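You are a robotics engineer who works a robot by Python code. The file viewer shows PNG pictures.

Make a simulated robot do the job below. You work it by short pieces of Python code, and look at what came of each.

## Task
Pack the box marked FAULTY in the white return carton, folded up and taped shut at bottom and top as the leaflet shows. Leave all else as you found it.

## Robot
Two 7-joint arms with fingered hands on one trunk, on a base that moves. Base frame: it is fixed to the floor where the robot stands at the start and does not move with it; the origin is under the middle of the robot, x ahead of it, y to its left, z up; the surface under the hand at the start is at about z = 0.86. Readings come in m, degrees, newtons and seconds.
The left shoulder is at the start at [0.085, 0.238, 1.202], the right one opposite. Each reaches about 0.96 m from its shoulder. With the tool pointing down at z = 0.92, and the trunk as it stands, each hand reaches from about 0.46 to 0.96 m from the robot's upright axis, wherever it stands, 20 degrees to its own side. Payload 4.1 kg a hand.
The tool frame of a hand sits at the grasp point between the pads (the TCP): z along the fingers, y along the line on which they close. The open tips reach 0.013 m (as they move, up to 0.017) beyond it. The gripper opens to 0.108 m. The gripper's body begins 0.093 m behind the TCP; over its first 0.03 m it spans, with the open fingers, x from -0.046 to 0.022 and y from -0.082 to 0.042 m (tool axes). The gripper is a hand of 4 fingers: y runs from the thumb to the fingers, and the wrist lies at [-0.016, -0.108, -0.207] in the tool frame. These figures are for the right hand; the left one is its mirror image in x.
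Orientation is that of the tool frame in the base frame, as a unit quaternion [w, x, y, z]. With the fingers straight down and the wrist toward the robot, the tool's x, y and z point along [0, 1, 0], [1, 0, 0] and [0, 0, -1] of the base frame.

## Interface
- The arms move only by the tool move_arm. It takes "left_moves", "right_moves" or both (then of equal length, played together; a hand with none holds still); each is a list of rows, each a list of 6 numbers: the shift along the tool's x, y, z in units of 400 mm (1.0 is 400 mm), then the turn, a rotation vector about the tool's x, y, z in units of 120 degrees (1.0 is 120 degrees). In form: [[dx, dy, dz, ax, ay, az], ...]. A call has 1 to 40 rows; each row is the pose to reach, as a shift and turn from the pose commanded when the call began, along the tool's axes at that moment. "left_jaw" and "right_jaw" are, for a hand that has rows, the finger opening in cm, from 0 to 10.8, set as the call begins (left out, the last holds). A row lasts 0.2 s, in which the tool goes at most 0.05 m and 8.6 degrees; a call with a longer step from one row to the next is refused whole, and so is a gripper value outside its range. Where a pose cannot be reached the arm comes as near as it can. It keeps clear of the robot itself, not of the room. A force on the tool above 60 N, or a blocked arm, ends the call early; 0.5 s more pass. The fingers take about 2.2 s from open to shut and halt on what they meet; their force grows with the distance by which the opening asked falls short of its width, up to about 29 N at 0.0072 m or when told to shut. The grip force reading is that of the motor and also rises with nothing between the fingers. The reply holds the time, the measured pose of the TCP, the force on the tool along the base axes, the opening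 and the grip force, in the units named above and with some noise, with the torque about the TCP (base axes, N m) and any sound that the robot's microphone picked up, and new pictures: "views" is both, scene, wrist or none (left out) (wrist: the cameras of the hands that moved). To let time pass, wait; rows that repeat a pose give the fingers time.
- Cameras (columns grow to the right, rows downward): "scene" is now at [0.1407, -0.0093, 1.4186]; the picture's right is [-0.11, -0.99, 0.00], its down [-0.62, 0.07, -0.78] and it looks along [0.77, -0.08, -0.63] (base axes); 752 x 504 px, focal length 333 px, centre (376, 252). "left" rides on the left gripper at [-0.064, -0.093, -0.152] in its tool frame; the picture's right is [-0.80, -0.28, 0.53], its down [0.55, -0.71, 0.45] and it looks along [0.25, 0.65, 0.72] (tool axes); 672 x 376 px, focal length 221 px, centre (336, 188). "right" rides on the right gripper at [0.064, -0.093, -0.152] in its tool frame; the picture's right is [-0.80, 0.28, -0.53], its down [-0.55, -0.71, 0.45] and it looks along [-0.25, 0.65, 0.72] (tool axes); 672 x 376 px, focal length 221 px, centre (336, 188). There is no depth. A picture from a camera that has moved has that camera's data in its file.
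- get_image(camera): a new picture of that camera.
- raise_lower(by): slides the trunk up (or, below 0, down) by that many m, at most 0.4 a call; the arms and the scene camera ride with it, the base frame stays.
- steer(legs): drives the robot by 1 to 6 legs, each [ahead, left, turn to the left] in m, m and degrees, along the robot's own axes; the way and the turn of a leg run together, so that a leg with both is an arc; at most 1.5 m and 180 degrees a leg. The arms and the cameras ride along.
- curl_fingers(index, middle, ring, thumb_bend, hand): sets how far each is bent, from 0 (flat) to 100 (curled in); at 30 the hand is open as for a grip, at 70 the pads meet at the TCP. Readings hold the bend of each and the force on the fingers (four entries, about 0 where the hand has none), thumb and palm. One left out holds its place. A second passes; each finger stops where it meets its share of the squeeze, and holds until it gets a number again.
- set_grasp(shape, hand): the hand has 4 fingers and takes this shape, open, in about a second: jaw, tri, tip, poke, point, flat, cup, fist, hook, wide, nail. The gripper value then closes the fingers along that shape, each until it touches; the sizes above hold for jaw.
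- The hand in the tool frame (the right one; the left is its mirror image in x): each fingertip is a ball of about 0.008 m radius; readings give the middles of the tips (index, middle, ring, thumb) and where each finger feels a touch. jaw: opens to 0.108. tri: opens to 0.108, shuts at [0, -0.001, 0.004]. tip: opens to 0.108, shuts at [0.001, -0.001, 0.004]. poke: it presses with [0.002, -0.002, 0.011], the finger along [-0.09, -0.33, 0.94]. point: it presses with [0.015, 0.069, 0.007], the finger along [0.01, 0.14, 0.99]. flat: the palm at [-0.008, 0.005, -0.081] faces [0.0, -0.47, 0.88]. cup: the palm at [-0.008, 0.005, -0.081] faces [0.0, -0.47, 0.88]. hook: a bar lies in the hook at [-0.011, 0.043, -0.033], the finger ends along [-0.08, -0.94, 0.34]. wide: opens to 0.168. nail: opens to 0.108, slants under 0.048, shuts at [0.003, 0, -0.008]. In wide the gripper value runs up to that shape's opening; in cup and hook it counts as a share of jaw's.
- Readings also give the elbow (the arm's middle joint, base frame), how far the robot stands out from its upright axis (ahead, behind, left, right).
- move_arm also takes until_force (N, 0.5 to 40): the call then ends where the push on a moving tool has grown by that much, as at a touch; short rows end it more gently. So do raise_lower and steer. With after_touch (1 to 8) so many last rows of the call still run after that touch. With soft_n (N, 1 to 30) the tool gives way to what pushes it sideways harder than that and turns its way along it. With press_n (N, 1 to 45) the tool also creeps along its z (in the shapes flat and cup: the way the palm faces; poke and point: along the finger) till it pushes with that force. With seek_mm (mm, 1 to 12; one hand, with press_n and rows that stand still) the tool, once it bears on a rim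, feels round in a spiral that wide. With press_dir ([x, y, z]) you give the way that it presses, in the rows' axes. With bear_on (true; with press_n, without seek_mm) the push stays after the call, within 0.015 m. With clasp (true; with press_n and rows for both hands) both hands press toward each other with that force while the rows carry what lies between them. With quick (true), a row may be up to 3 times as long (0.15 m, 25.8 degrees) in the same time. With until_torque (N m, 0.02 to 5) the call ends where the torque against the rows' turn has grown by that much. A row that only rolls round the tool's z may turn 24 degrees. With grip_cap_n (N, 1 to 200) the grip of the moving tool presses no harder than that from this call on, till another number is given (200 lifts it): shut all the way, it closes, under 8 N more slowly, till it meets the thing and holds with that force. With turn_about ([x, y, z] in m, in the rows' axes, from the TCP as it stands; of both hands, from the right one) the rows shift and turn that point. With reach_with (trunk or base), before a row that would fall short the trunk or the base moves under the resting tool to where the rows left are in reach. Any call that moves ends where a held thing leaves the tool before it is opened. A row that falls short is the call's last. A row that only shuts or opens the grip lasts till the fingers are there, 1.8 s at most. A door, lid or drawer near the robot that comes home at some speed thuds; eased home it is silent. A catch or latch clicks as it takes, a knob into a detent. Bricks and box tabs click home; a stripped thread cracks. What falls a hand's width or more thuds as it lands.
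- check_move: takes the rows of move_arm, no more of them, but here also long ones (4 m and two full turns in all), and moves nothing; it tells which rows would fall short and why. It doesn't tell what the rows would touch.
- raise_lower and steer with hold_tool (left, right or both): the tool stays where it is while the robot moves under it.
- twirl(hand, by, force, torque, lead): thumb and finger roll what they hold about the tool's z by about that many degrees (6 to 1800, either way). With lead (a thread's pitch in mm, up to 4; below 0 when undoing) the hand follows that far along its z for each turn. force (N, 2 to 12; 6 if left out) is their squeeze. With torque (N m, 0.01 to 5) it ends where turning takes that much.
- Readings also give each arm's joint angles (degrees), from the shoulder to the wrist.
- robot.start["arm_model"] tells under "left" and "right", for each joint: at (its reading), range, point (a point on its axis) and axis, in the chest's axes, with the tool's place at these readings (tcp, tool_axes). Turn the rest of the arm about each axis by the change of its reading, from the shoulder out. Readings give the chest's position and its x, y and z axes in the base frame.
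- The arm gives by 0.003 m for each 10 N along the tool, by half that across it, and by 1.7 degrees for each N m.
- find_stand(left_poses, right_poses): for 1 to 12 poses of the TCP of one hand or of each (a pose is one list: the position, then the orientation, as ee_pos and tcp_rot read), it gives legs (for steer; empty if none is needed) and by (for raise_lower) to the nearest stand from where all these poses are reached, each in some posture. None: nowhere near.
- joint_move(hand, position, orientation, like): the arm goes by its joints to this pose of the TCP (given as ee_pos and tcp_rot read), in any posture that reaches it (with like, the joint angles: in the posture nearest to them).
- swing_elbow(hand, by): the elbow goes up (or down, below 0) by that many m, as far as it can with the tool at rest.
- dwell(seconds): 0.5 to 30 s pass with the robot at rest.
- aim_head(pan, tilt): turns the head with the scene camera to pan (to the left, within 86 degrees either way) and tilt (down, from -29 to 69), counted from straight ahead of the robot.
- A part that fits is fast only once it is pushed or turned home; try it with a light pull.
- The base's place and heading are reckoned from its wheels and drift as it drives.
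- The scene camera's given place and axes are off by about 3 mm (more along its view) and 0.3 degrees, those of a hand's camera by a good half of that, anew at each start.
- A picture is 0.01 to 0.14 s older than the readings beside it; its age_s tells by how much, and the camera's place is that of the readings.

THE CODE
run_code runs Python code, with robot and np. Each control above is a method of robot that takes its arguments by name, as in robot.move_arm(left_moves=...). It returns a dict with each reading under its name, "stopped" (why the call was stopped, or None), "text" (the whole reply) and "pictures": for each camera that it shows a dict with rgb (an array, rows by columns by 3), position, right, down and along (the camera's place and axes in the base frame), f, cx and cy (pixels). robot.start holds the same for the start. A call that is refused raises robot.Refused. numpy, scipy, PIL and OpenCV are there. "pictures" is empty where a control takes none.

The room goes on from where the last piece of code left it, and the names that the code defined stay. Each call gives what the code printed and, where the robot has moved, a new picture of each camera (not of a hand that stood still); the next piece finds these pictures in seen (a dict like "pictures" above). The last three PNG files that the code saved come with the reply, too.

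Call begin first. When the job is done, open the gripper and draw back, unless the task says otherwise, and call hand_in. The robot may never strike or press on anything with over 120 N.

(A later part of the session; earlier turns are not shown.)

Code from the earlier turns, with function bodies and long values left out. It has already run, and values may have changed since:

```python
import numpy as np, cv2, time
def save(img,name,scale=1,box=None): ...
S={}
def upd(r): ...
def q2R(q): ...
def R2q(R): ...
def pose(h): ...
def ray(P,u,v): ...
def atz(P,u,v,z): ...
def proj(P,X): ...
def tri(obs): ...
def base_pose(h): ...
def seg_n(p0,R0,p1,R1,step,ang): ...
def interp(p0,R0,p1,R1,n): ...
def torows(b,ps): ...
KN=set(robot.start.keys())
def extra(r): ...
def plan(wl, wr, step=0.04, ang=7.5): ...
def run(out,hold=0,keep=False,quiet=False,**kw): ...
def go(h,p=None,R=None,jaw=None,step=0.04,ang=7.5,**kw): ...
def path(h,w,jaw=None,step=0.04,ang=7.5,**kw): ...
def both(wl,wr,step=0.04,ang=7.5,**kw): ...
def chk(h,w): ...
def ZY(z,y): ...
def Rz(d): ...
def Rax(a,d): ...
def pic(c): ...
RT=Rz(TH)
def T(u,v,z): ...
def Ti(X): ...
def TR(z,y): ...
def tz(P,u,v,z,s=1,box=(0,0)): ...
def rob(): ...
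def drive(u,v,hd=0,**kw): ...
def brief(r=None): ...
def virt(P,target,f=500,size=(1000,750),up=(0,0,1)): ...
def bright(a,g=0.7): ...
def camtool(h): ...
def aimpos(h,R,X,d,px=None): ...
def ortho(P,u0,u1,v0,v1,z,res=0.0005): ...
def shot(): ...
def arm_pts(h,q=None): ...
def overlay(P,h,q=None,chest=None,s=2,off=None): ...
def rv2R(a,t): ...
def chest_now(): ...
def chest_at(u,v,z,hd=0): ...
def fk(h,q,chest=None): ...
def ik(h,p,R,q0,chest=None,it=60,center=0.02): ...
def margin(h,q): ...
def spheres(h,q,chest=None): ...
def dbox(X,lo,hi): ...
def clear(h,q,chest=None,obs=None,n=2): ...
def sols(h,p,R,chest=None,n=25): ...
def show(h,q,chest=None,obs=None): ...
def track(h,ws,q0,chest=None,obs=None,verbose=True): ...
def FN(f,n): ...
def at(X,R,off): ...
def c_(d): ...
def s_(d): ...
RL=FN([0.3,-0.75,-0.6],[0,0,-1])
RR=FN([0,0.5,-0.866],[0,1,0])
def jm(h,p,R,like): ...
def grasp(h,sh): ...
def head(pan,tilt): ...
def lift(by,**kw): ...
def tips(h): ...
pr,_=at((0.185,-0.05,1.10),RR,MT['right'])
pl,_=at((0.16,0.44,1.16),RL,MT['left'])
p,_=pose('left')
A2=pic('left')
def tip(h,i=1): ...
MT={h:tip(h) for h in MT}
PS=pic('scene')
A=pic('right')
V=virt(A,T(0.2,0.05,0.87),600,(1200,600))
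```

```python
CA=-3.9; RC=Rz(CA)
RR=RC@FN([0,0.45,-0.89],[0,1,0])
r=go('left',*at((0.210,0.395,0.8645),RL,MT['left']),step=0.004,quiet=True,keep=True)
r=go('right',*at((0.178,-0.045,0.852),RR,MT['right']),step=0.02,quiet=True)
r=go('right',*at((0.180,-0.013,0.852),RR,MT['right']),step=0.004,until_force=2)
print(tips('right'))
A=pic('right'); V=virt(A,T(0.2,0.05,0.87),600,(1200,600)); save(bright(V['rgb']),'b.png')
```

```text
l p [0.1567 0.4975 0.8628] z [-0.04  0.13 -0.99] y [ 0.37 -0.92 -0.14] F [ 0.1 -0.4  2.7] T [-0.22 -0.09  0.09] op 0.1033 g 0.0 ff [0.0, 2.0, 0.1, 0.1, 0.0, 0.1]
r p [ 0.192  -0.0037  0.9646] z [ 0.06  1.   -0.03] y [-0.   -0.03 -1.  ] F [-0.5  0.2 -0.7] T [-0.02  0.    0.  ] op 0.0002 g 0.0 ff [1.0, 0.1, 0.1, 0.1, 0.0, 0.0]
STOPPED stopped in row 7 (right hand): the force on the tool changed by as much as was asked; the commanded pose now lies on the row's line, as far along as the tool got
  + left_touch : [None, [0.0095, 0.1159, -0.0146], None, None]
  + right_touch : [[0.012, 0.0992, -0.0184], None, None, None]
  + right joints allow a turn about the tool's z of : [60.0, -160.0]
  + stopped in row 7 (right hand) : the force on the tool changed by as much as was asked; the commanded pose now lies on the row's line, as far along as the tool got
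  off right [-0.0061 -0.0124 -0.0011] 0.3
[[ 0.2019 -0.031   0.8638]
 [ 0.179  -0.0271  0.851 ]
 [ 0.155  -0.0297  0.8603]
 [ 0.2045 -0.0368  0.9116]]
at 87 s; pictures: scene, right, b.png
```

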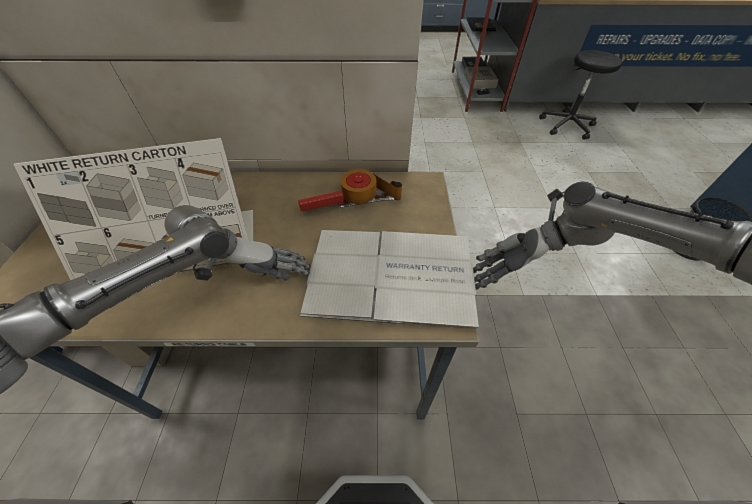

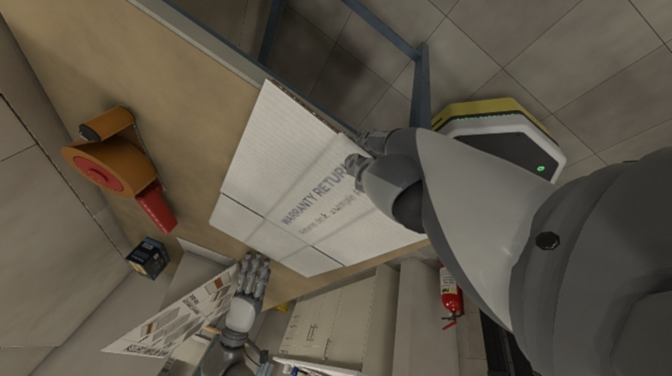

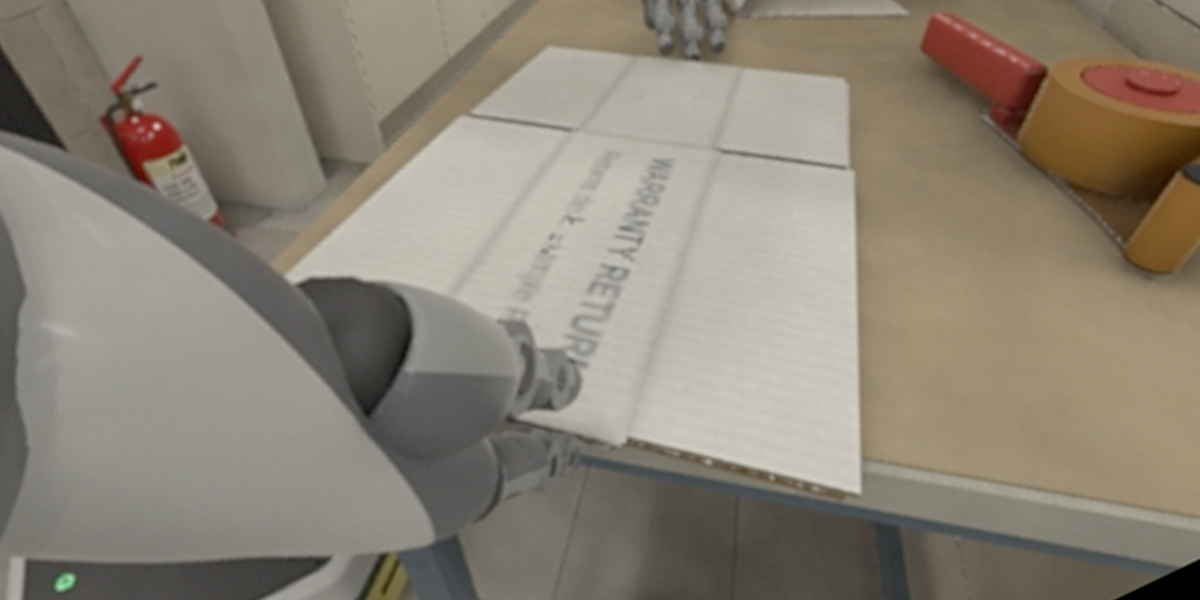

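```python
def touch(h):
    p,R=pose(h); t=S.get(h+'_touch') if (h+'_touch') in LAST else None
    return None if t is None else [None if x is None else Ti(p+R@np.array(x)).round(3).tolist() for x in t]
LAST={}
def upd(r):
    global LAST
    LAST=r
    for k,v in r.items():
        if k not in('pictures',): S[k]=v
    return r
def extra(r):
    for k in r:
        if k.endswith('_touch'): print('  touch',k[0],touch(k[:-6]))
        elif k not in KN and not k.startswith('stopped in') and 'joints allow' not in k: print('  +',k,':',r[k])
    for l in r['text'].split('\n'):
        if l.split(':')[0] not in r and l.strip(): print('  >',l)
r=path('right',[at((0.179,-0.036,0.852),RR,MT['right']),at((0.179,-0.034,0.839),RR,MT['right'])],step=0.01,quiet=True)
r=go('right',*at((0.180,-0.015,0.839),RR,MT['right']),step=0.003,until_force=3,hold=0)
print(tips('right'))
t0=tips('right')[1].copy()
ax=RC@np.array([0,1.,0])
def arc(phi,pre=0.004): return t0+ax*(0.17*(c_(3)-c_(phi))+pre)+np.array([0,0,0.17*(s_(phi)-s_(3))])
for ph in(6,10,15):
    r=go('right',*at(arc(ph),RR,MT['right']),step=0.004,hold=2,keep=True)
A=pic('right'); V=virt(A,T(0.2,0.1,0.89),500,(1200,600)); save(bright(V['rgb']),'b.png')
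```

```text
l p [0.1555 0.4989 0.8615] z [-0.04  0.13 -0.99] y [ 0.37 -0.92 -0.14] F [-0.6  0.7  1.7] T [-0.17 -0.08 -0.01] op 0.1033 g 0.2 ff [0.0, 2.1, 0.1, 0.0, 0.0, 0.0]
r p [0.1918 0.0077 0.9524] z [ 0.06  1.   -0.02] y [ 0.   -0.02 -1.  ] F [ 0.1 -0.2  0.2] T [-0.09 -0.    0.02] op 0.0002 g 0.0 ff [0.0, 0.7, 0.1, 0.1, 0.1, 0.1]
  touch l [None, [0.209, 0.395, 0.86], None, None]
  touch r [None, [0.18, -0.009, 0.838], None, None]
[[ 0.2029 -0.0233  0.8497]
 [ 0.1795 -0.0157  0.8382]
 [ 0.1554 -0.0181  0.8478]
 [ 0.2046 -0.0253  0.8994]]
l p [0.1555 0.4987 0.8625] z [-0.04  0.13 -0.99] y [ 0.37 -0.92 -0.14] F [-0.1  0.9  1.5] T [-0.12 -0.07  0.04] op 0.1033 g 0.1 ff [0.0, 2.3, 0.0, 0.0, 0.0, 0.0]
r p [0.193  0.0089 0.9597] z [ 0.07  1.   -0.03] y [-0.01 -0.03 -1.  ] F [ 0.2 -3.6 -2.7] T [-0.32 -0.05  0.03] op 0.1038 g 0.1 ff [1.0, 2.3, 0.0, 0.0, 0.0, 0.1]
  + left_mean force : [0.01, 0.85, 0.55]
  touch l [None, [0.21, 0.392, 0.865], None, None]
  + right_mean force : [-1.36, -3.1, -2.36]
  touch r [[0.202, -0.026, 0.87], [0.179, -0.011, 0.845], None, None]
  off right [-0.0009 -0.003  -0.0011] 0.5
l p [0.1556 0.4988 0.8625] z [-0.04  0.13 -0.99] y [ 0.37 -0.92 -0.14] F [-1.   2.1  0.8] T [-0.12 -0.06  0.07] op 0.1033 g 0.1 ff [0.0, 2.3, 0.1, 0.1, 0.1, 0.1]
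r p [0.1937 0.0108 0.9714] z [ 0.06  1.   -0.03] y [-0.01 -0.03 -1.  ] F [ 0.5 -5.7 -4.1] T [-0.55 -0.09  0.03] op 0.0 g 0.1 ff [1.6, 4.4, 0.0, 0.0, 0.1, 0.0]
  + left_mean force : [0.47, 1.8, 1.34]
  touch l [None, [0.209, 0.391, 0.863], None, None]
  + right_mean force : [-2.14, -4.68, -3.36]
  touch r [[0.204, -0.024, 0.881], [0.18, -0.009, 0.857], None, None]
  off right [-0.0002 -0.003  -0.0011] 0.7
l p [0.1568 0.498  0.8614] z [-0.04  0.13 -0.99] y [ 0.37 -0.92 -0.13] F [-0.2  2.3  2.4] T [-0.24 -0.08  0.11] op 0.1033 g 0.0 ff [0.0, 5.0, 0.1, 0.0, 0.0, 0.1]
r p [0.1937 0.0159 0.9881] z [ 0.07  1.   -0.02] y [-0.01 -0.02 -1.  ] F [ 0.2 -1.8 -0.1] T [-0.17 -0.01  0.04] op 0.1038 g 0.0 ff [0.4, 0.3, 0.9, 0.0, 0.1, 0.0]
  + left_mean force : [0.71, 2.74, 2.38]
  touch l [None, [0.211, 0.392, 0.863], None, None]
  + right_mean force : [-1.22, -2.59, -0.52]
  touch r [[0.203, -0.022, 0.901], None, [0.156, -0.02, 0.899], None]
at 95 s; pictures: scene, right, b.png
```

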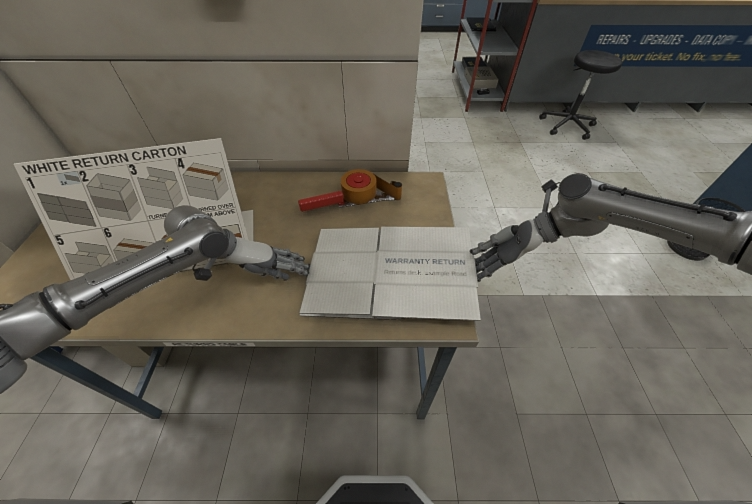

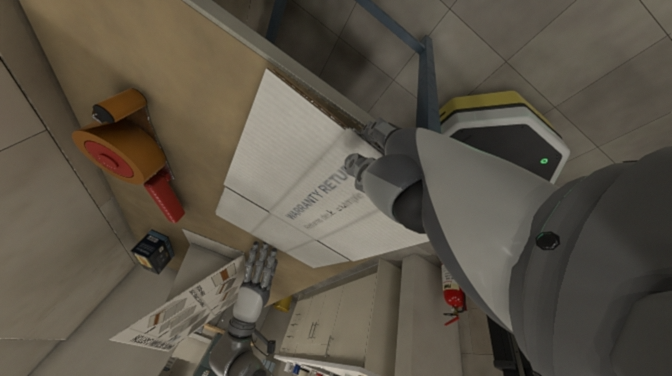

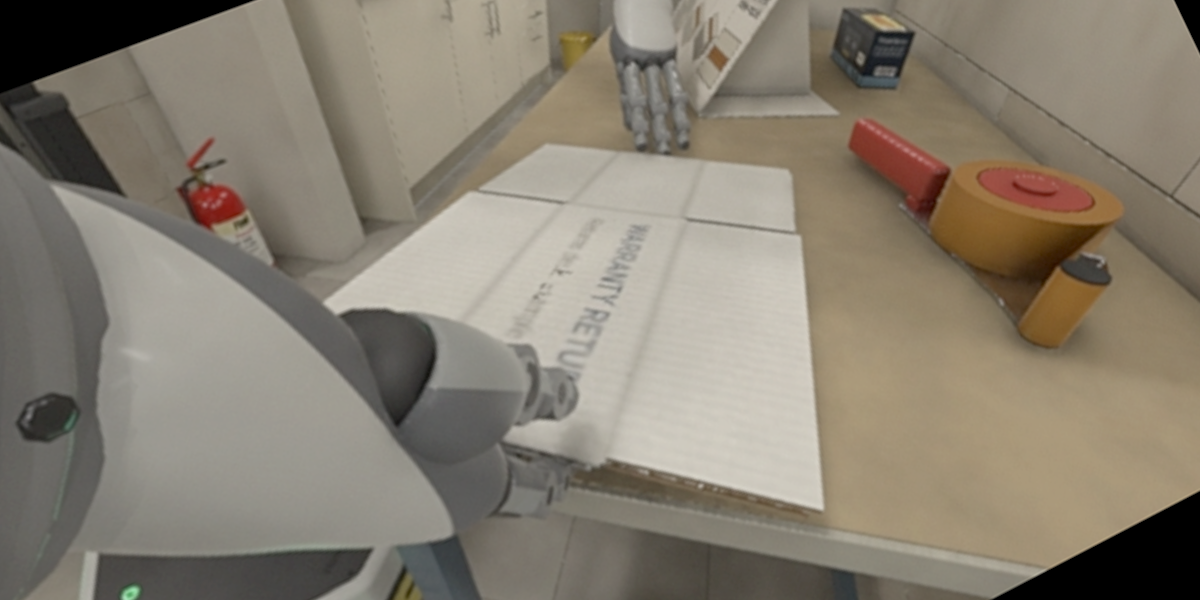

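```python
def mf(h):
    return (RT.T@np.array(LAST.get(h+'_mean force',S[h+'_force']))).round(2)
for ph in(22,30,40,50,60):
    r=go('right',*at(arc(ph,0.005),RR,MT['right']),step=0.007,hold=3,keep=True,quiet=True)
    print(ph,r['stopped'],'L',mf('left'),'R',mf('right'),S['right_finger forces'],touch('right'),touch('left'))
    if r['stopped'] or np.linalg.norm(mf('right'))>12: break
PS=pic('scene'); save(PS,'a.png',3,(230,170,560,380))
```

```text
22 None L [ 0.09  1.27 -0.76] R [-0.08 -1.19 -0.16] [0.3, 0.0, 0.5, 0.0, 0.0, 0.0] [None, None, [0.156, -0.018, 0.931], None] [None, [0.21, 0.383, 0.866], None, None]
30 None L [0.53 1.11 1.11] R [ 0.08 -1.15 -0.48] [0.4, 0.1, 0.0, 0.1, 0.1, 0.1] [[0.204, -0.015, 0.957], None, None, None] [None, [0.21, 0.391, 0.862], None, None]
40 None L [-0.06  2.31  1.49] R [-0.05 -1.84  0.12] [1.7, 0.0, 0.0, 0.0, 0.3, 0.0] [[0.203, -0.005, 0.991], None, None, None] [None, [0.21, 0.392, 0.863], None, None]
50 None L [-0.76  5.36  1.62] R [  0.19 -10.52   3.92] [8.8, 0.0, 0.0, 0.0, 5.0, 0.0] [[0.205, 0.01, 1.022], None, None, [0.208, 0.035, 1.019]] [None, [0.209, 0.394, 0.863], None, None]
60 None L [-0.82  8.32  1.8 ] R [-0.26 -9.3   4.8 ] [6.1, 1.2, 2.0, 0.0, 6.9, 0.0] [[0.209, 0.022, 1.047], [0.187, 0.023, 1.048], [0.164, 0.025, 1.048], [0.214, 0.06, 1.037]] [None, [0.21, 0.392, 0.865], None, None]
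at 105 s; pictures: scene, right, left, a.png
```

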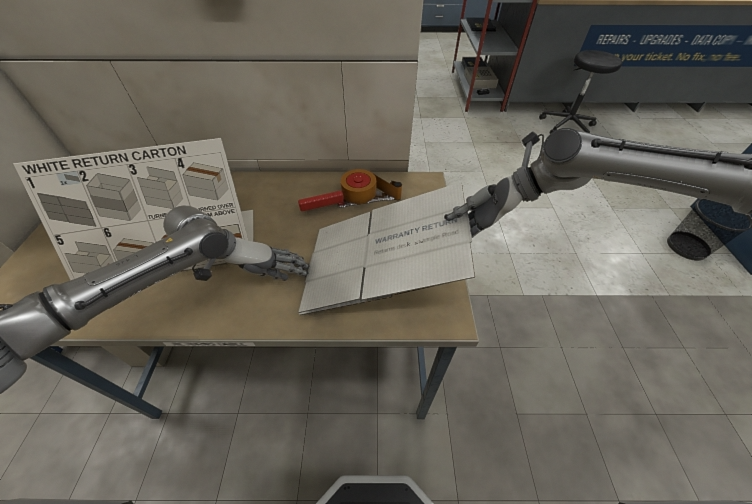

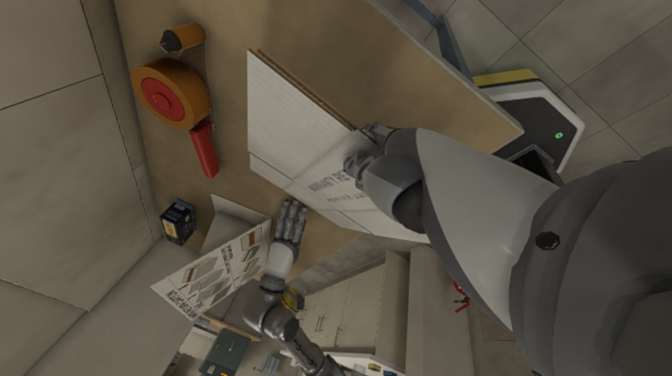

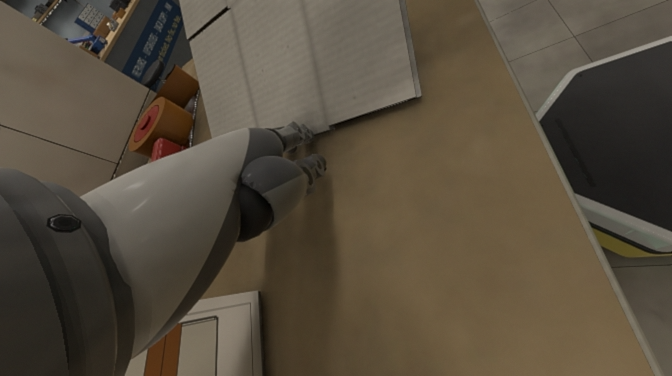

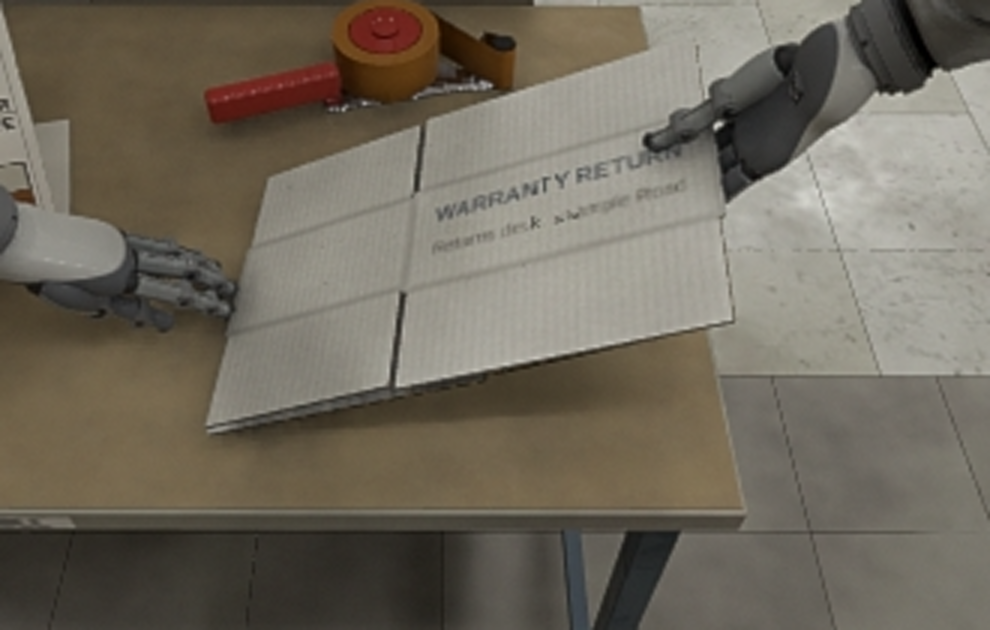

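```python
print(S['right_touch'],Ti(pose('right')[0]))
for ph in(52,44):
    r=go('right',*at(arc(ph,0.005),RR,MT['right']),step=0.007,hold=3,keep=True,quiet=True)
    print(ph,r['stopped'],'L',mf('left'),'R',mf('right'),S['right_finger forces'],touch('right'),touch('left'))
r=grasp('right','wide'); brief(r); print(S.get('right_touch'),S['right_fingertips'])
PS=pic('scene'); save(PS,'a.png',3,(230,150,560,380))
```

```text
[[0.0117, 0.0465, -0.068], [-0.0098, 0.0457, -0.0689], [-0.0333, 0.0458, -0.0679], [0.0142, 0.0549, -0.0293]] [0.2019 0.0921 1.0911]
52 None L [-0.61  3.37 -1.36] R [ 0.03 -3.28  1.7 ] [8.3, 1.1, 0.2, 0.0, 9.5, 0.0] [[0.207, 0.008, 1.03], [0.183, 0.009, 1.032], None, [0.211, 0.045, 1.022]] [None, [0.208, 0.384, 0.865], None, None]
44 None L [ 0.17 -0.17  0.81] R [0.05 0.96 0.48] [5.1, 3.3, 4.1, 0.1, 12.1, 0.0] [[0.204, -0.009, 1.013], [0.181, -0.006, 1.016], [0.159, -0.003, 1.019], [0.208, 0.028, 1.007]] [None, [0.21, 0.394, 0.862], None, None]
l p [0.1552 0.4979 0.8606] z [-0.05  0.13 -0.99] y [ 0.37 -0.92 -0.14] F [ 1.  -0.9 -0.2] T [-0.03 -0.03  0.03] op 0.1036 g 0.0 ff [0.1, 0.2, 0.0, 0.1, 0.0, 0.0]
r p [0.1963 0.0589 1.0621] z [ 0.07  1.   -0.02] y [-0.01 -0.02 -1.  ] F [ 0.5 -0.7 -0.9] T [-0.    0.01  0.  ] op 0.156 g 0.1 ff [0.4, 0.0, 0.0, 0.0, 0.0, 0.0]
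  touch r [[0.202, -0.007, 1.016], None, None, None]
[[0.0109, 0.0475, -0.0645], None, None, None] [[0.0093, 0.092, -0.0203], [-0.0096, 0.0953, -0.0186], [-0.0291, 0.0919, -0.0205], [-0.0094, -0.0851, -0.0108]]
at 110 s; pictures: scene, right, left, a.png
```

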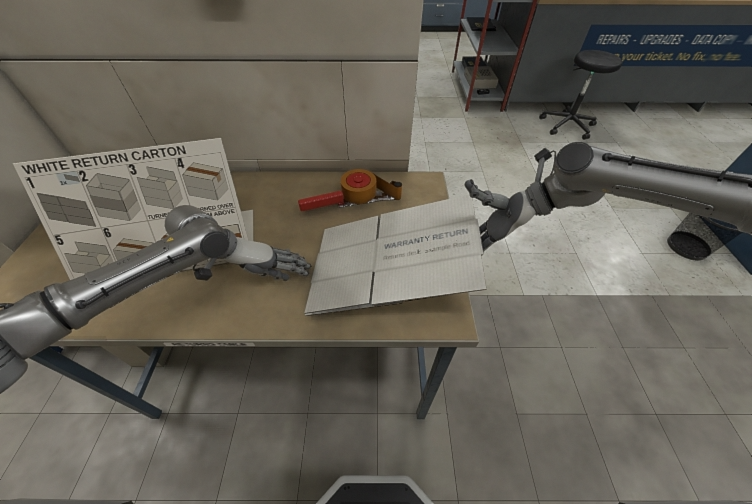

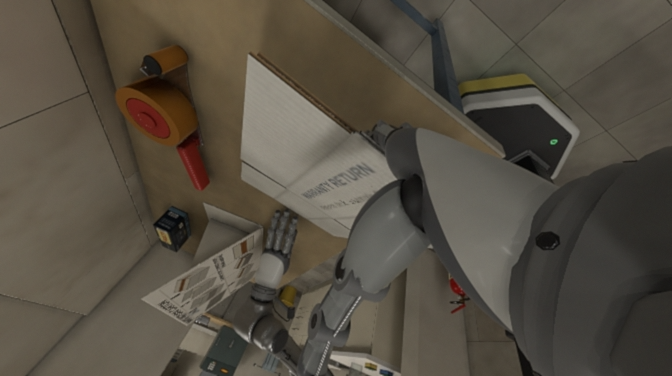

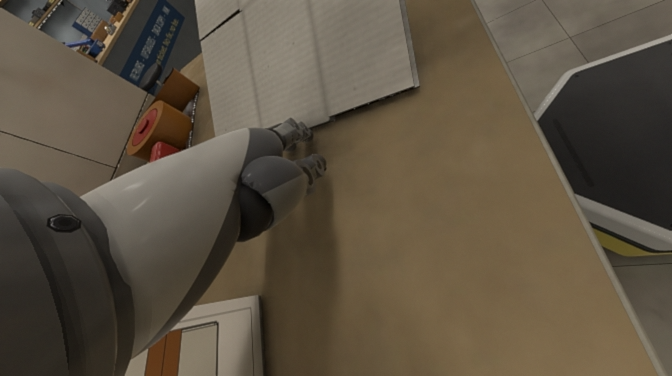

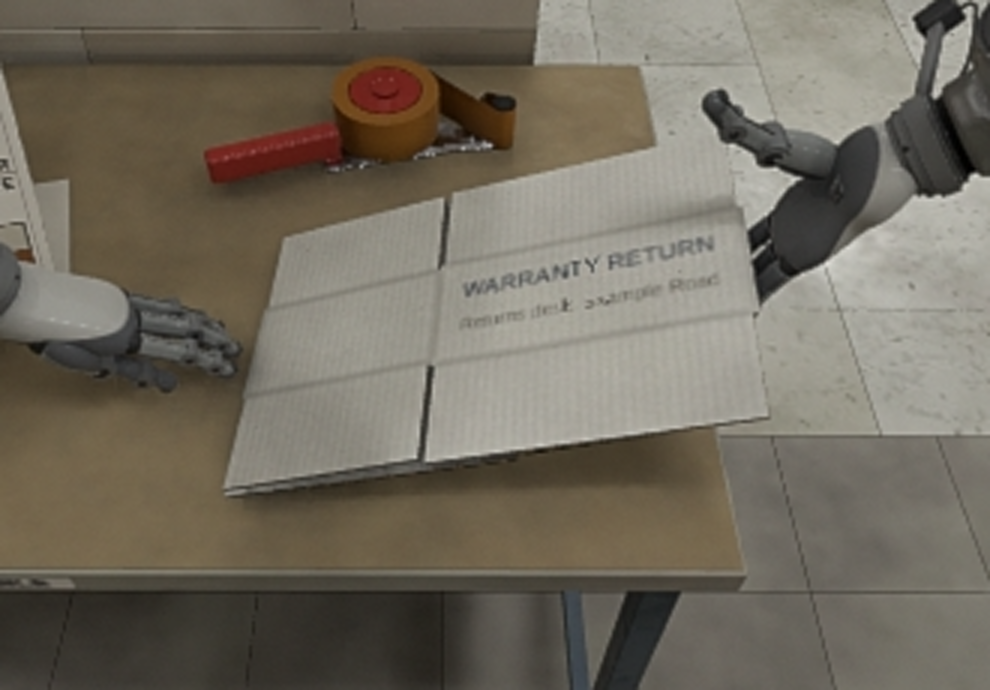

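```python
OC=np.array([-0.010,0.0475,-0.0645])
p,R=pose('right'); Cw=Ti(p+R@OC); print(Cw)
RR2=RC@TR([0,c_(25),-s_(25)],[0,0,-1])
r=go('right',*at(Cw,RR2,OC),ang=3,hold=2,keep=True)
Aw=np.array([0.21,0.387,0.862])
dg=(Aw-Cw); L0=np.linalg.norm(dg); dg/=L0; print(L0,dg)
for d in np.arange(0.005,0.031,0.005):
    r=go('right',*at(Cw+dg*d,RR2,OC),step=0.003,hold=3,keep=True,quiet=True)
    print(round(d,3),r['stopped'],'L',mf('left'),'R',mf('right'),S['right_finger forces'],touch('right'),touch('left'))
    if r['stopped'] or np.linalg.norm(mf('right'))>14: break
PS=pic('scene'); save(PS,'a.png',3,(230,150,560,380))
```

```text
[ 0.1814 -0.0056  1.0159]
l p [0.1556 0.4978 0.8611] z [-0.05  0.13 -0.99] y [ 0.37 -0.92 -0.14] F [ 0.9 -0.3  1.9] T [-0.09 -0.05  0.03] op 0.1036 g 0.1 ff [0.1, 1.4, 0.0, 0.0, 0.0, 0.1]
r p [0.1965 0.0726 1.0332] z [ 0.06  0.91 -0.42] y [-0.03 -0.42 -0.91] F [ 0.2 -0.1 -1. ] T [-0.   -0.02  0.02] op 0.1674 g 0.0 ff [0.5, 0.0, 0.0, 0.0, 0.1, 0.2]
  + left_mean force : [-0.06, 0.2, 0.99]
  touch l [None, [0.21, 0.393, 0.861], None, None]
  + right_mean force : [-0.02, -1.15, -0.58]
  touch r [[0.201, -0.004, 0.993], None, None, None]
0.42266835463514896 [ 0.0676  0.9289 -0.3641]
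0.005 None L [0.6  1.48 1.73] R [-0.15 -3.7   0.68] [3.7, 0.1, 0.0, 0.0, 0.0, 0.0] [[0.204, -0.004, 0.992], None, None, None] [None, [0.21, 0.388, 0.863], None, None]
0.01 None L [-0.13  4.18  2.74] R [-0.01 -6.15  1.47] [6.1, 0.0, 0.0, 0.0, 0.0, 0.2] [[0.204, -0.0, 0.991], None, None, None] [None, [0.21, 0.394, 0.864], None, None]
0.015 None L [-0.74  7.41  1.74] R [ -0.12 -10.11   2.85] [10.4, 0.0, 0.1, 0.1, 0.0, 0.0] [[0.204, 0.0, 0.991], None, None, None] [None, [0.209, 0.395, 0.864], None, None]
0.02 None L [-1.71 11.22  3.28] R [ -0.23 -14.25   3.96] [13.7, 0.0, 0.0, 0.0, 0.0, 0.1] [[0.203, 0.002, 0.99], None, None, None] [None, [0.21, 0.396, 0.864], None, None]
at 118 s; pictures: scene, right, left, a.png
```

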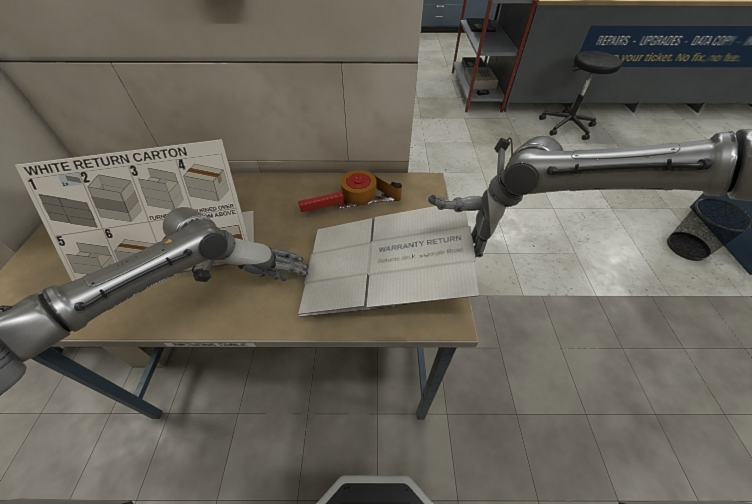

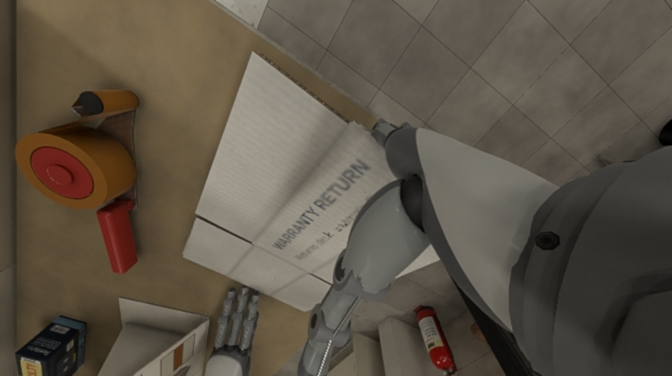

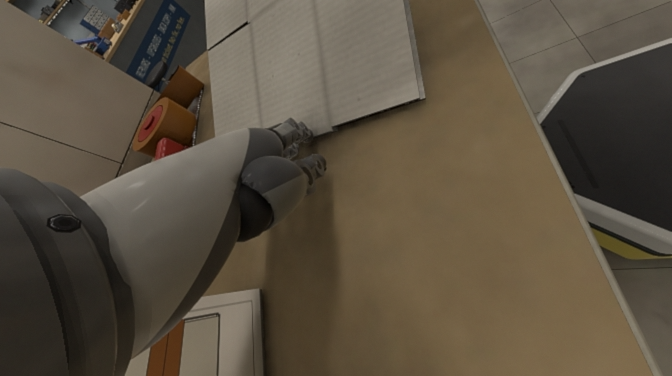

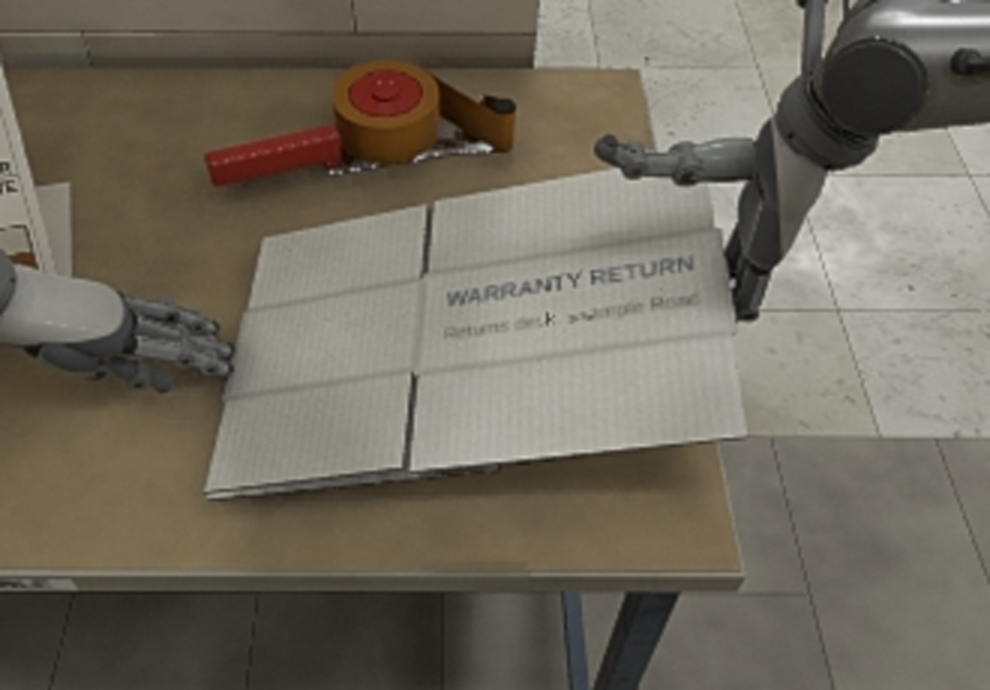

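```python
print(tips('left')[1])
dg2=np.array([0.0676,0.95,-0.30]); dg2/=np.linalg.norm(dg2); C1=Cw+dg*0.02
for d in np.arange(0.004,0.021,0.004):
    r=go('right',*at(C1+dg2*d,RR2,OC),step=0.003,hold=3,keep=True,quiet=True)
    print(round(d,3),r['stopped'],'L',mf('left'),'R',mf('right'),S['right_finger forces'],touch('right'),touch('left'),tips('left')[1])
    if r['stopped'] or np.linalg.norm(mf('right'))>24 or np.linalg.norm(mf('right'))<10: break
PS=pic('scene'); save(PS,'a.png',3,(230,150,560,380))
```

```text
[0.2112 0.4019 0.8652]
0.004 None L [-0.26  9.   -1.33] R [-0.22 -9.68  3.21] [5.5, 0.0, 0.1, 0.0, 0.0, 0.0] [[0.205, 0.009, 1.027], None, None, None] [None, [0.209, 0.388, 0.865], None, None] [0.2102 0.3956 0.8674]
0.008 None L [-0.46  7.03  0.2 ] R [-0.13 -8.85  3.06] [7.2, 0.2, 0.7, 0.1, 0.0, 0.1] [[0.205, 0.011, 1.026], None, [0.161, 0.013, 1.026], None] [None, [0.209, 0.391, 0.864], None, None] [0.2106 0.3965 0.8651]
at 120 s; pictures: scene, right, left, a.png
```

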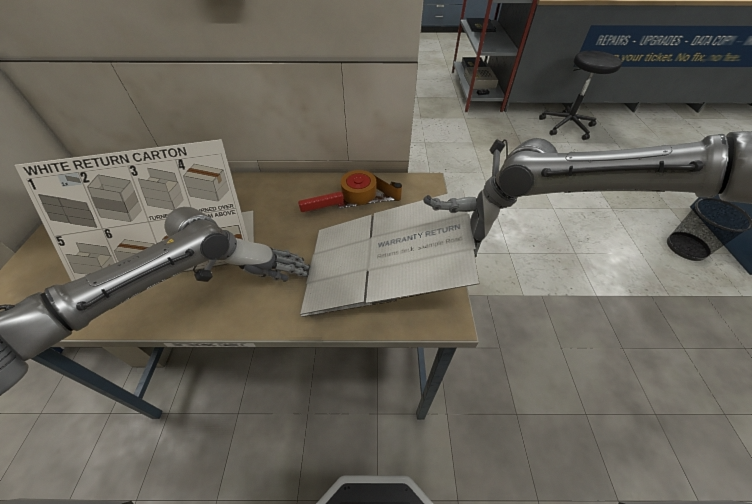

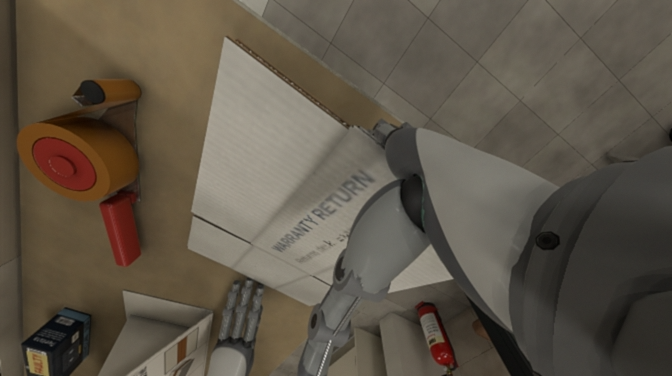

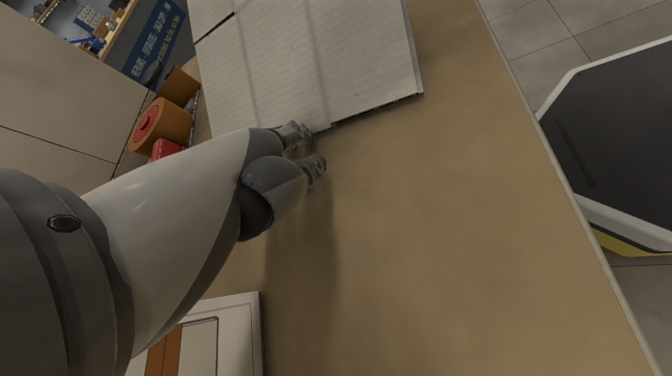

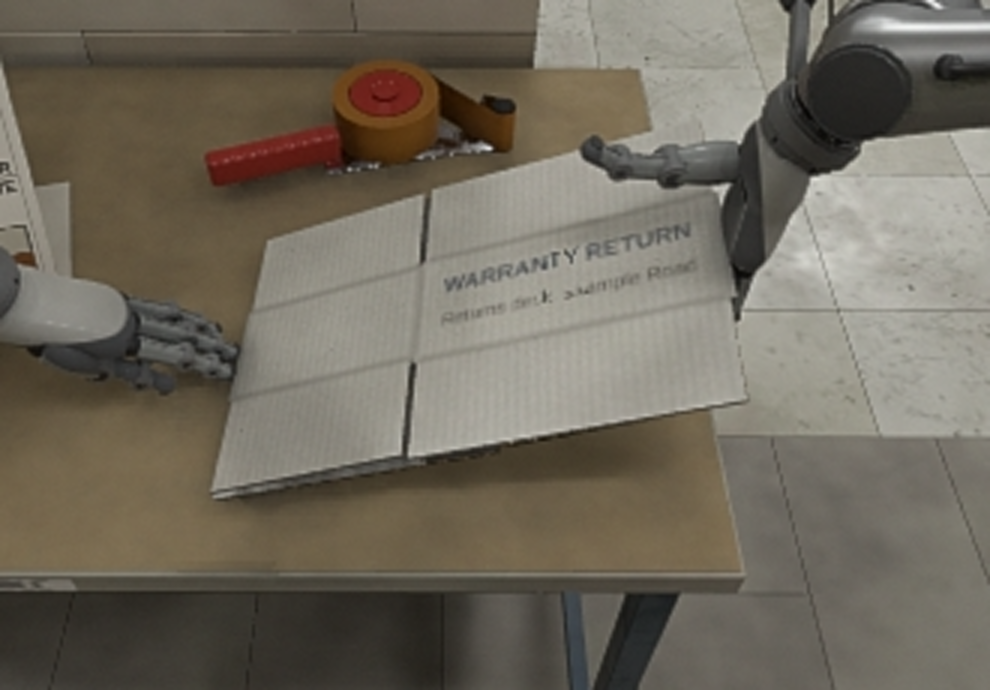

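```python
C2=C1+dg2*0.008; dg3=np.array([0.0676,0.915,-0.40]); dg3/=np.linalg.norm(dg3)
print(S['right_touch'])
for d in np.arange(0.004,0.029,0.004):
    r=go('right',*at(C2+dg3*d,RR2,OC),step=0.003,hold=3,keep=True,quiet=True)
    print(round(d,3),r['stopped'],'L',mf('left'),'R',mf('right'),S['right_finger forces'],touch('right'),touch('left'),tips('left')[1])
    if r['stopped'] or np.linalg.norm(mf('right'))>24 or np.linalg.norm(mf('right'))<7: break
PS=pic('scene'); save(PS,'a.png',3,(230,150,560,380))
```

```text
[[0.0116, 0.0322, -0.0766], None, [-0.0321, 0.033, -0.0777], None]
0.004 None L [-0.6   7.58  2.03] R [ -0.31 -11.23   3.82] [8.8, 0.5, 1.1, 0.0, 0.0, 0.1] [[0.204, 0.012, 1.026], [0.182, 0.014, 1.026], [0.162, 0.015, 1.027], None] [None, [0.212, 0.392, 0.864], None, None] [0.2121 0.3983 0.8676]
0.008 None L [-0.89  9.86  1.58] R [ -0.47 -16.11   6.31] [11.7, 1.0, 1.8, 0.0, 0.0, 1.0] [[0.206, 0.013, 1.026], [0.185, 0.014, 1.025], [0.163, 0.015, 1.025], None] [None, [0.209, 0.393, 0.863], None, None] [0.2103 0.3991 0.8655]
0.012 None L [-1.87 13.29  2.81] R [ -0.66 -18.8    7.28] [12.4, 1.2, 2.8, 0.1, 0.0, 2.3] [[0.206, 0.015, 1.026], [0.184, 0.017, 1.027], [0.163, 0.017, 1.026], None] [None, [0.211, 0.397, 0.864], None, None] [0.2114 0.4025 0.8651]
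0.016 None L [-0.79 14.53  1.62] R [ -0.73 -21.28   8.51] [13.9, 1.4, 3.0, 0.1, 0.0, 3.3] [[0.208, 0.019, 1.026], [0.185, 0.021, 1.026], [0.164, 0.021, 1.026], None] [None, [0.211, 0.396, 0.865], None, None] [0.2117 0.4038 0.8661]
0.02 None L [-0.29  6.21 -1.06] R [-0.47 -6.59  2.2 ] [1.5, 0.0, 1.1, 0.0, 0.0, 0.0] [[0.205, 0.033, 1.02], None, [0.162, 0.034, 1.019], None] [None, [0.202, 0.381, 0.872], None, None] [0.204  0.3891 0.8677]
at 128 s; pictures: scene, right, a.png
```

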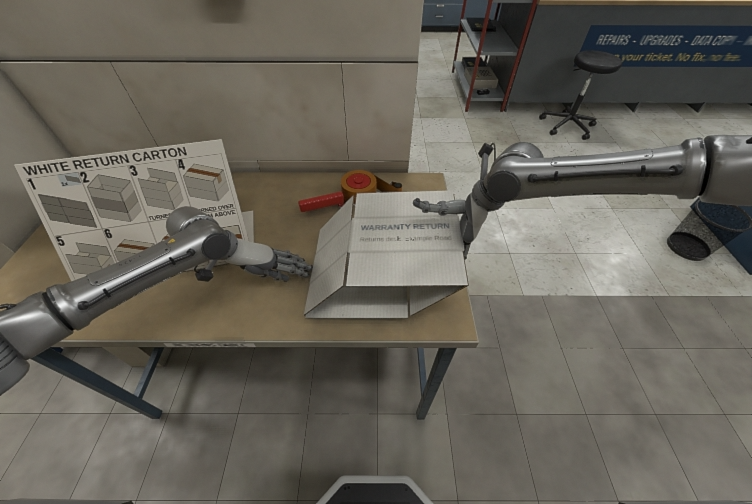

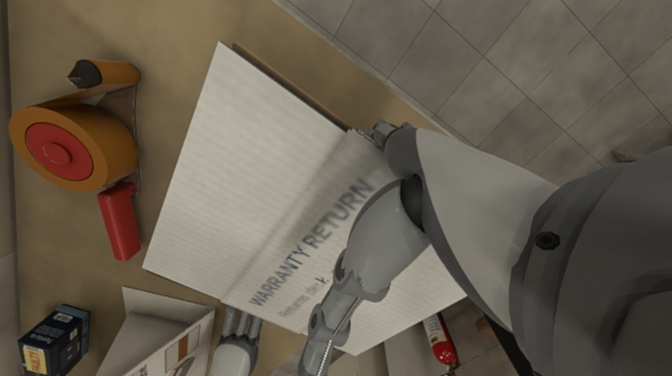

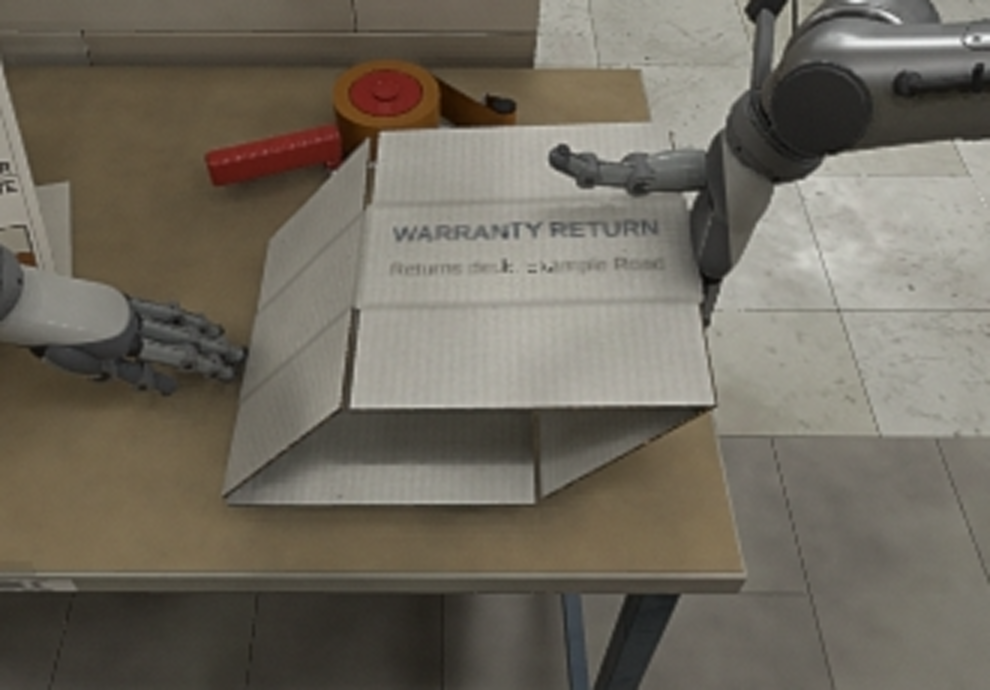

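```python
OC=np.array([-0.010,0.033,-0.077])
def Cph(ph,dz=0.004): return np.array([0.19-0.0115*c_(ph),0.136-0.17*c_(ph),0.862+0.17*s_(ph)+dz])
def Rel(e): return RC@TR([0,c_(e),-s_(e)],[0,0,-1])
p,R=pose('right'); print(Ti(p+R@OC))
for ph,e in[(60,28),(70,36),(80,44),(90,50)]:
    r=go('right',*at(Cph(ph),Rel(e),OC),step=0.006,ang=2.5,hold=3,keep=True,quiet=True)
    print(ph,r['stopped'],'L',mf('left'),'R',mf('right'),S['right_finger forces'],touch('right'),touch('left'),tips('left')[1])
    if r['stopped'] or np.linalg.norm(mf('right'))>18: break
PS=pic('scene'); save(PS,'a.png',3,(230,130,560,380))
```

```text
[0.1846 0.0324 1.0171]
60 None L [-0.12  3.19  0.22] R [ 0.15 -2.28  0.37] [2.5, 0.0, 0.0, 0.0, 0.0, 0.1] [[0.206, 0.051, 1.017], None, None, None] [None, [0.208, 0.388, 0.865], None, None] [0.2098 0.3967 0.8667]
70 None L [0.25 2.44 0.53] R [ 0.06 -1.79  0.58] [1.9, 0.1, 0.1, 0.0, 0.0, 0.0] [[0.208, 0.079, 1.031], None, None, None] [None, [0.21, 0.384, 0.868], None, None] [0.2104 0.395  0.8709]
80 None L [0.1  0.34 0.85] R [ 0.17 -1.26  0.15] [1.0, 0.0, 0.0, 0.1, 0.0, 0.0] [[0.212, 0.109, 1.036], None, None, None] [[0.183, 0.387, 0.871], [0.21, 0.395, 0.861], None, None] [0.2103 0.3948 0.8676]
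90 None L [0.54 1.07 1.1 ] R [ 0.31 -1.17  0.31] [1.2, 0.1, 0.1, 0.0, 0.1, 0.0] [[0.211, 0.14, 1.037], None, None, None] [[0.181, 0.387, 0.871], [0.209, 0.395, 0.86], None, None] [0.2083 0.395  0.866 ]
at 138 s; pictures: scene, right, a.png
```

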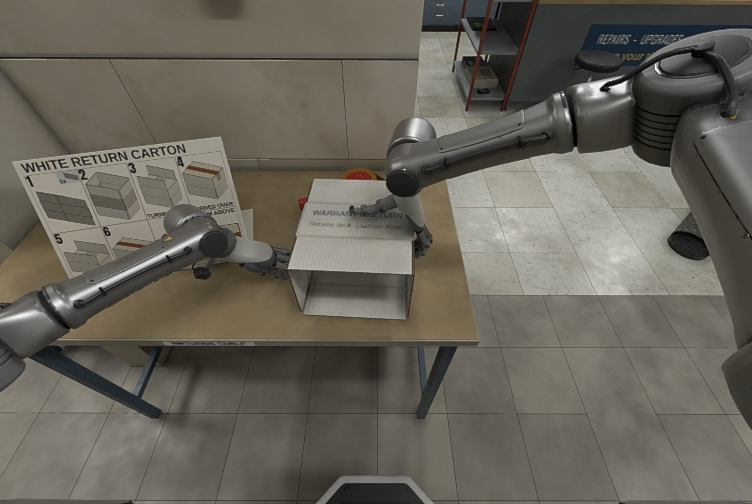

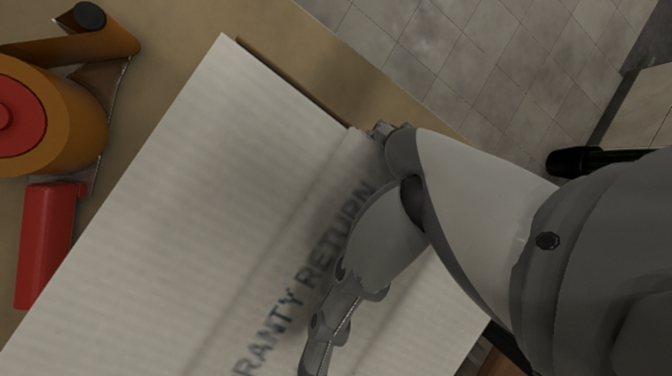

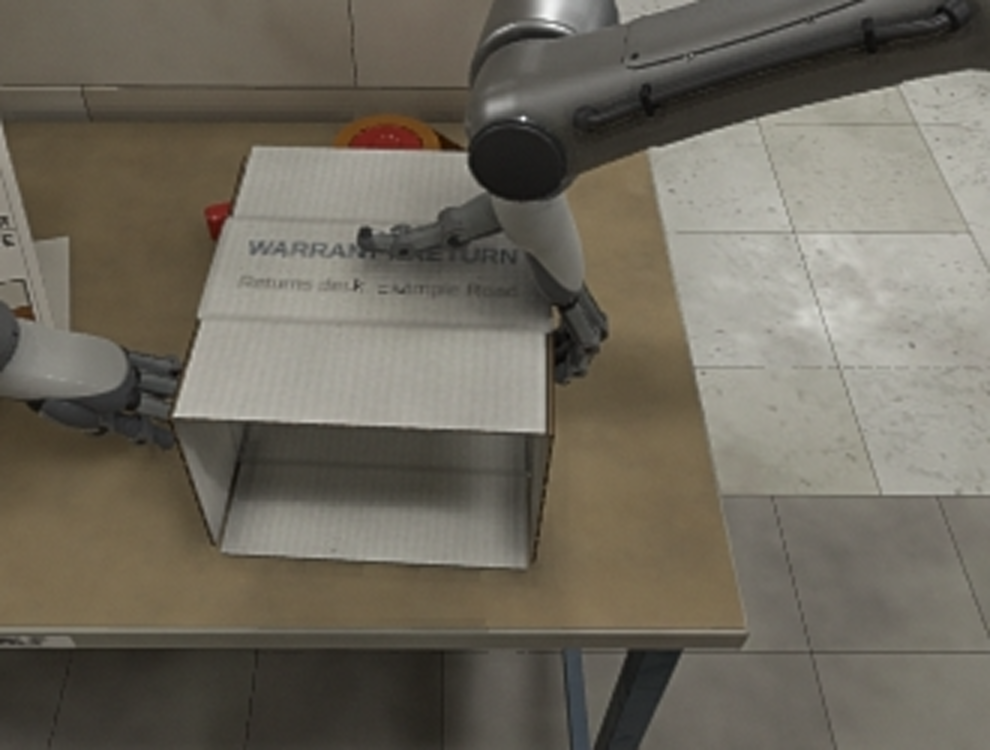

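```python
def carton_phi(P,near_u=0.07):
    pass
for ph,e in[(84,48),(78,46),(72,44),(64,40)]:
    r=go('right',*at(Cph(ph),Rel(e),OC),step=0.006,ang=2.5,hold=4,keep=True,quiet=True)
    print(ph,r['stopped'],'L',mf('left'),'R',mf('right'),S['right_finger forces'],touch('right'))
PS=pic('scene'); save(PS,'a.png',3,(230,130,560,380))
```

```text
84 None L [0.07 0.72 1.75] R [ 0.06 -0.84  0.14] [0.8, 0.0, 0.0, 0.1, 0.0, 0.0] [[0.21, 0.12, 1.037], None, None, None]
78 None L [-0.19  2.23  0.33] R [-0.03 -1.14  0.46] [1.4, 0.0, 0.0, 0.0, 0.0, 0.0] [[0.21, 0.099, 1.029], None, None, None]
72 None L [-0.1  -0.13  0.6 ] R [ 0.17 -0.74 -0.06] [0.6, 0.0, 0.1, 0.0, 0.0, 0.0] [[0.208, 0.084, 1.025], None, None, None]
64 None L [-0.06  0.24  2.17] R [-0.04 -0.78 -0.02] [0.5, 0.0, 0.0, 0.0, 0.0, 0.1] [[0.207, 0.063, 1.016], None, None, None]
at 145 s; pictures: scene, right, a.png
```

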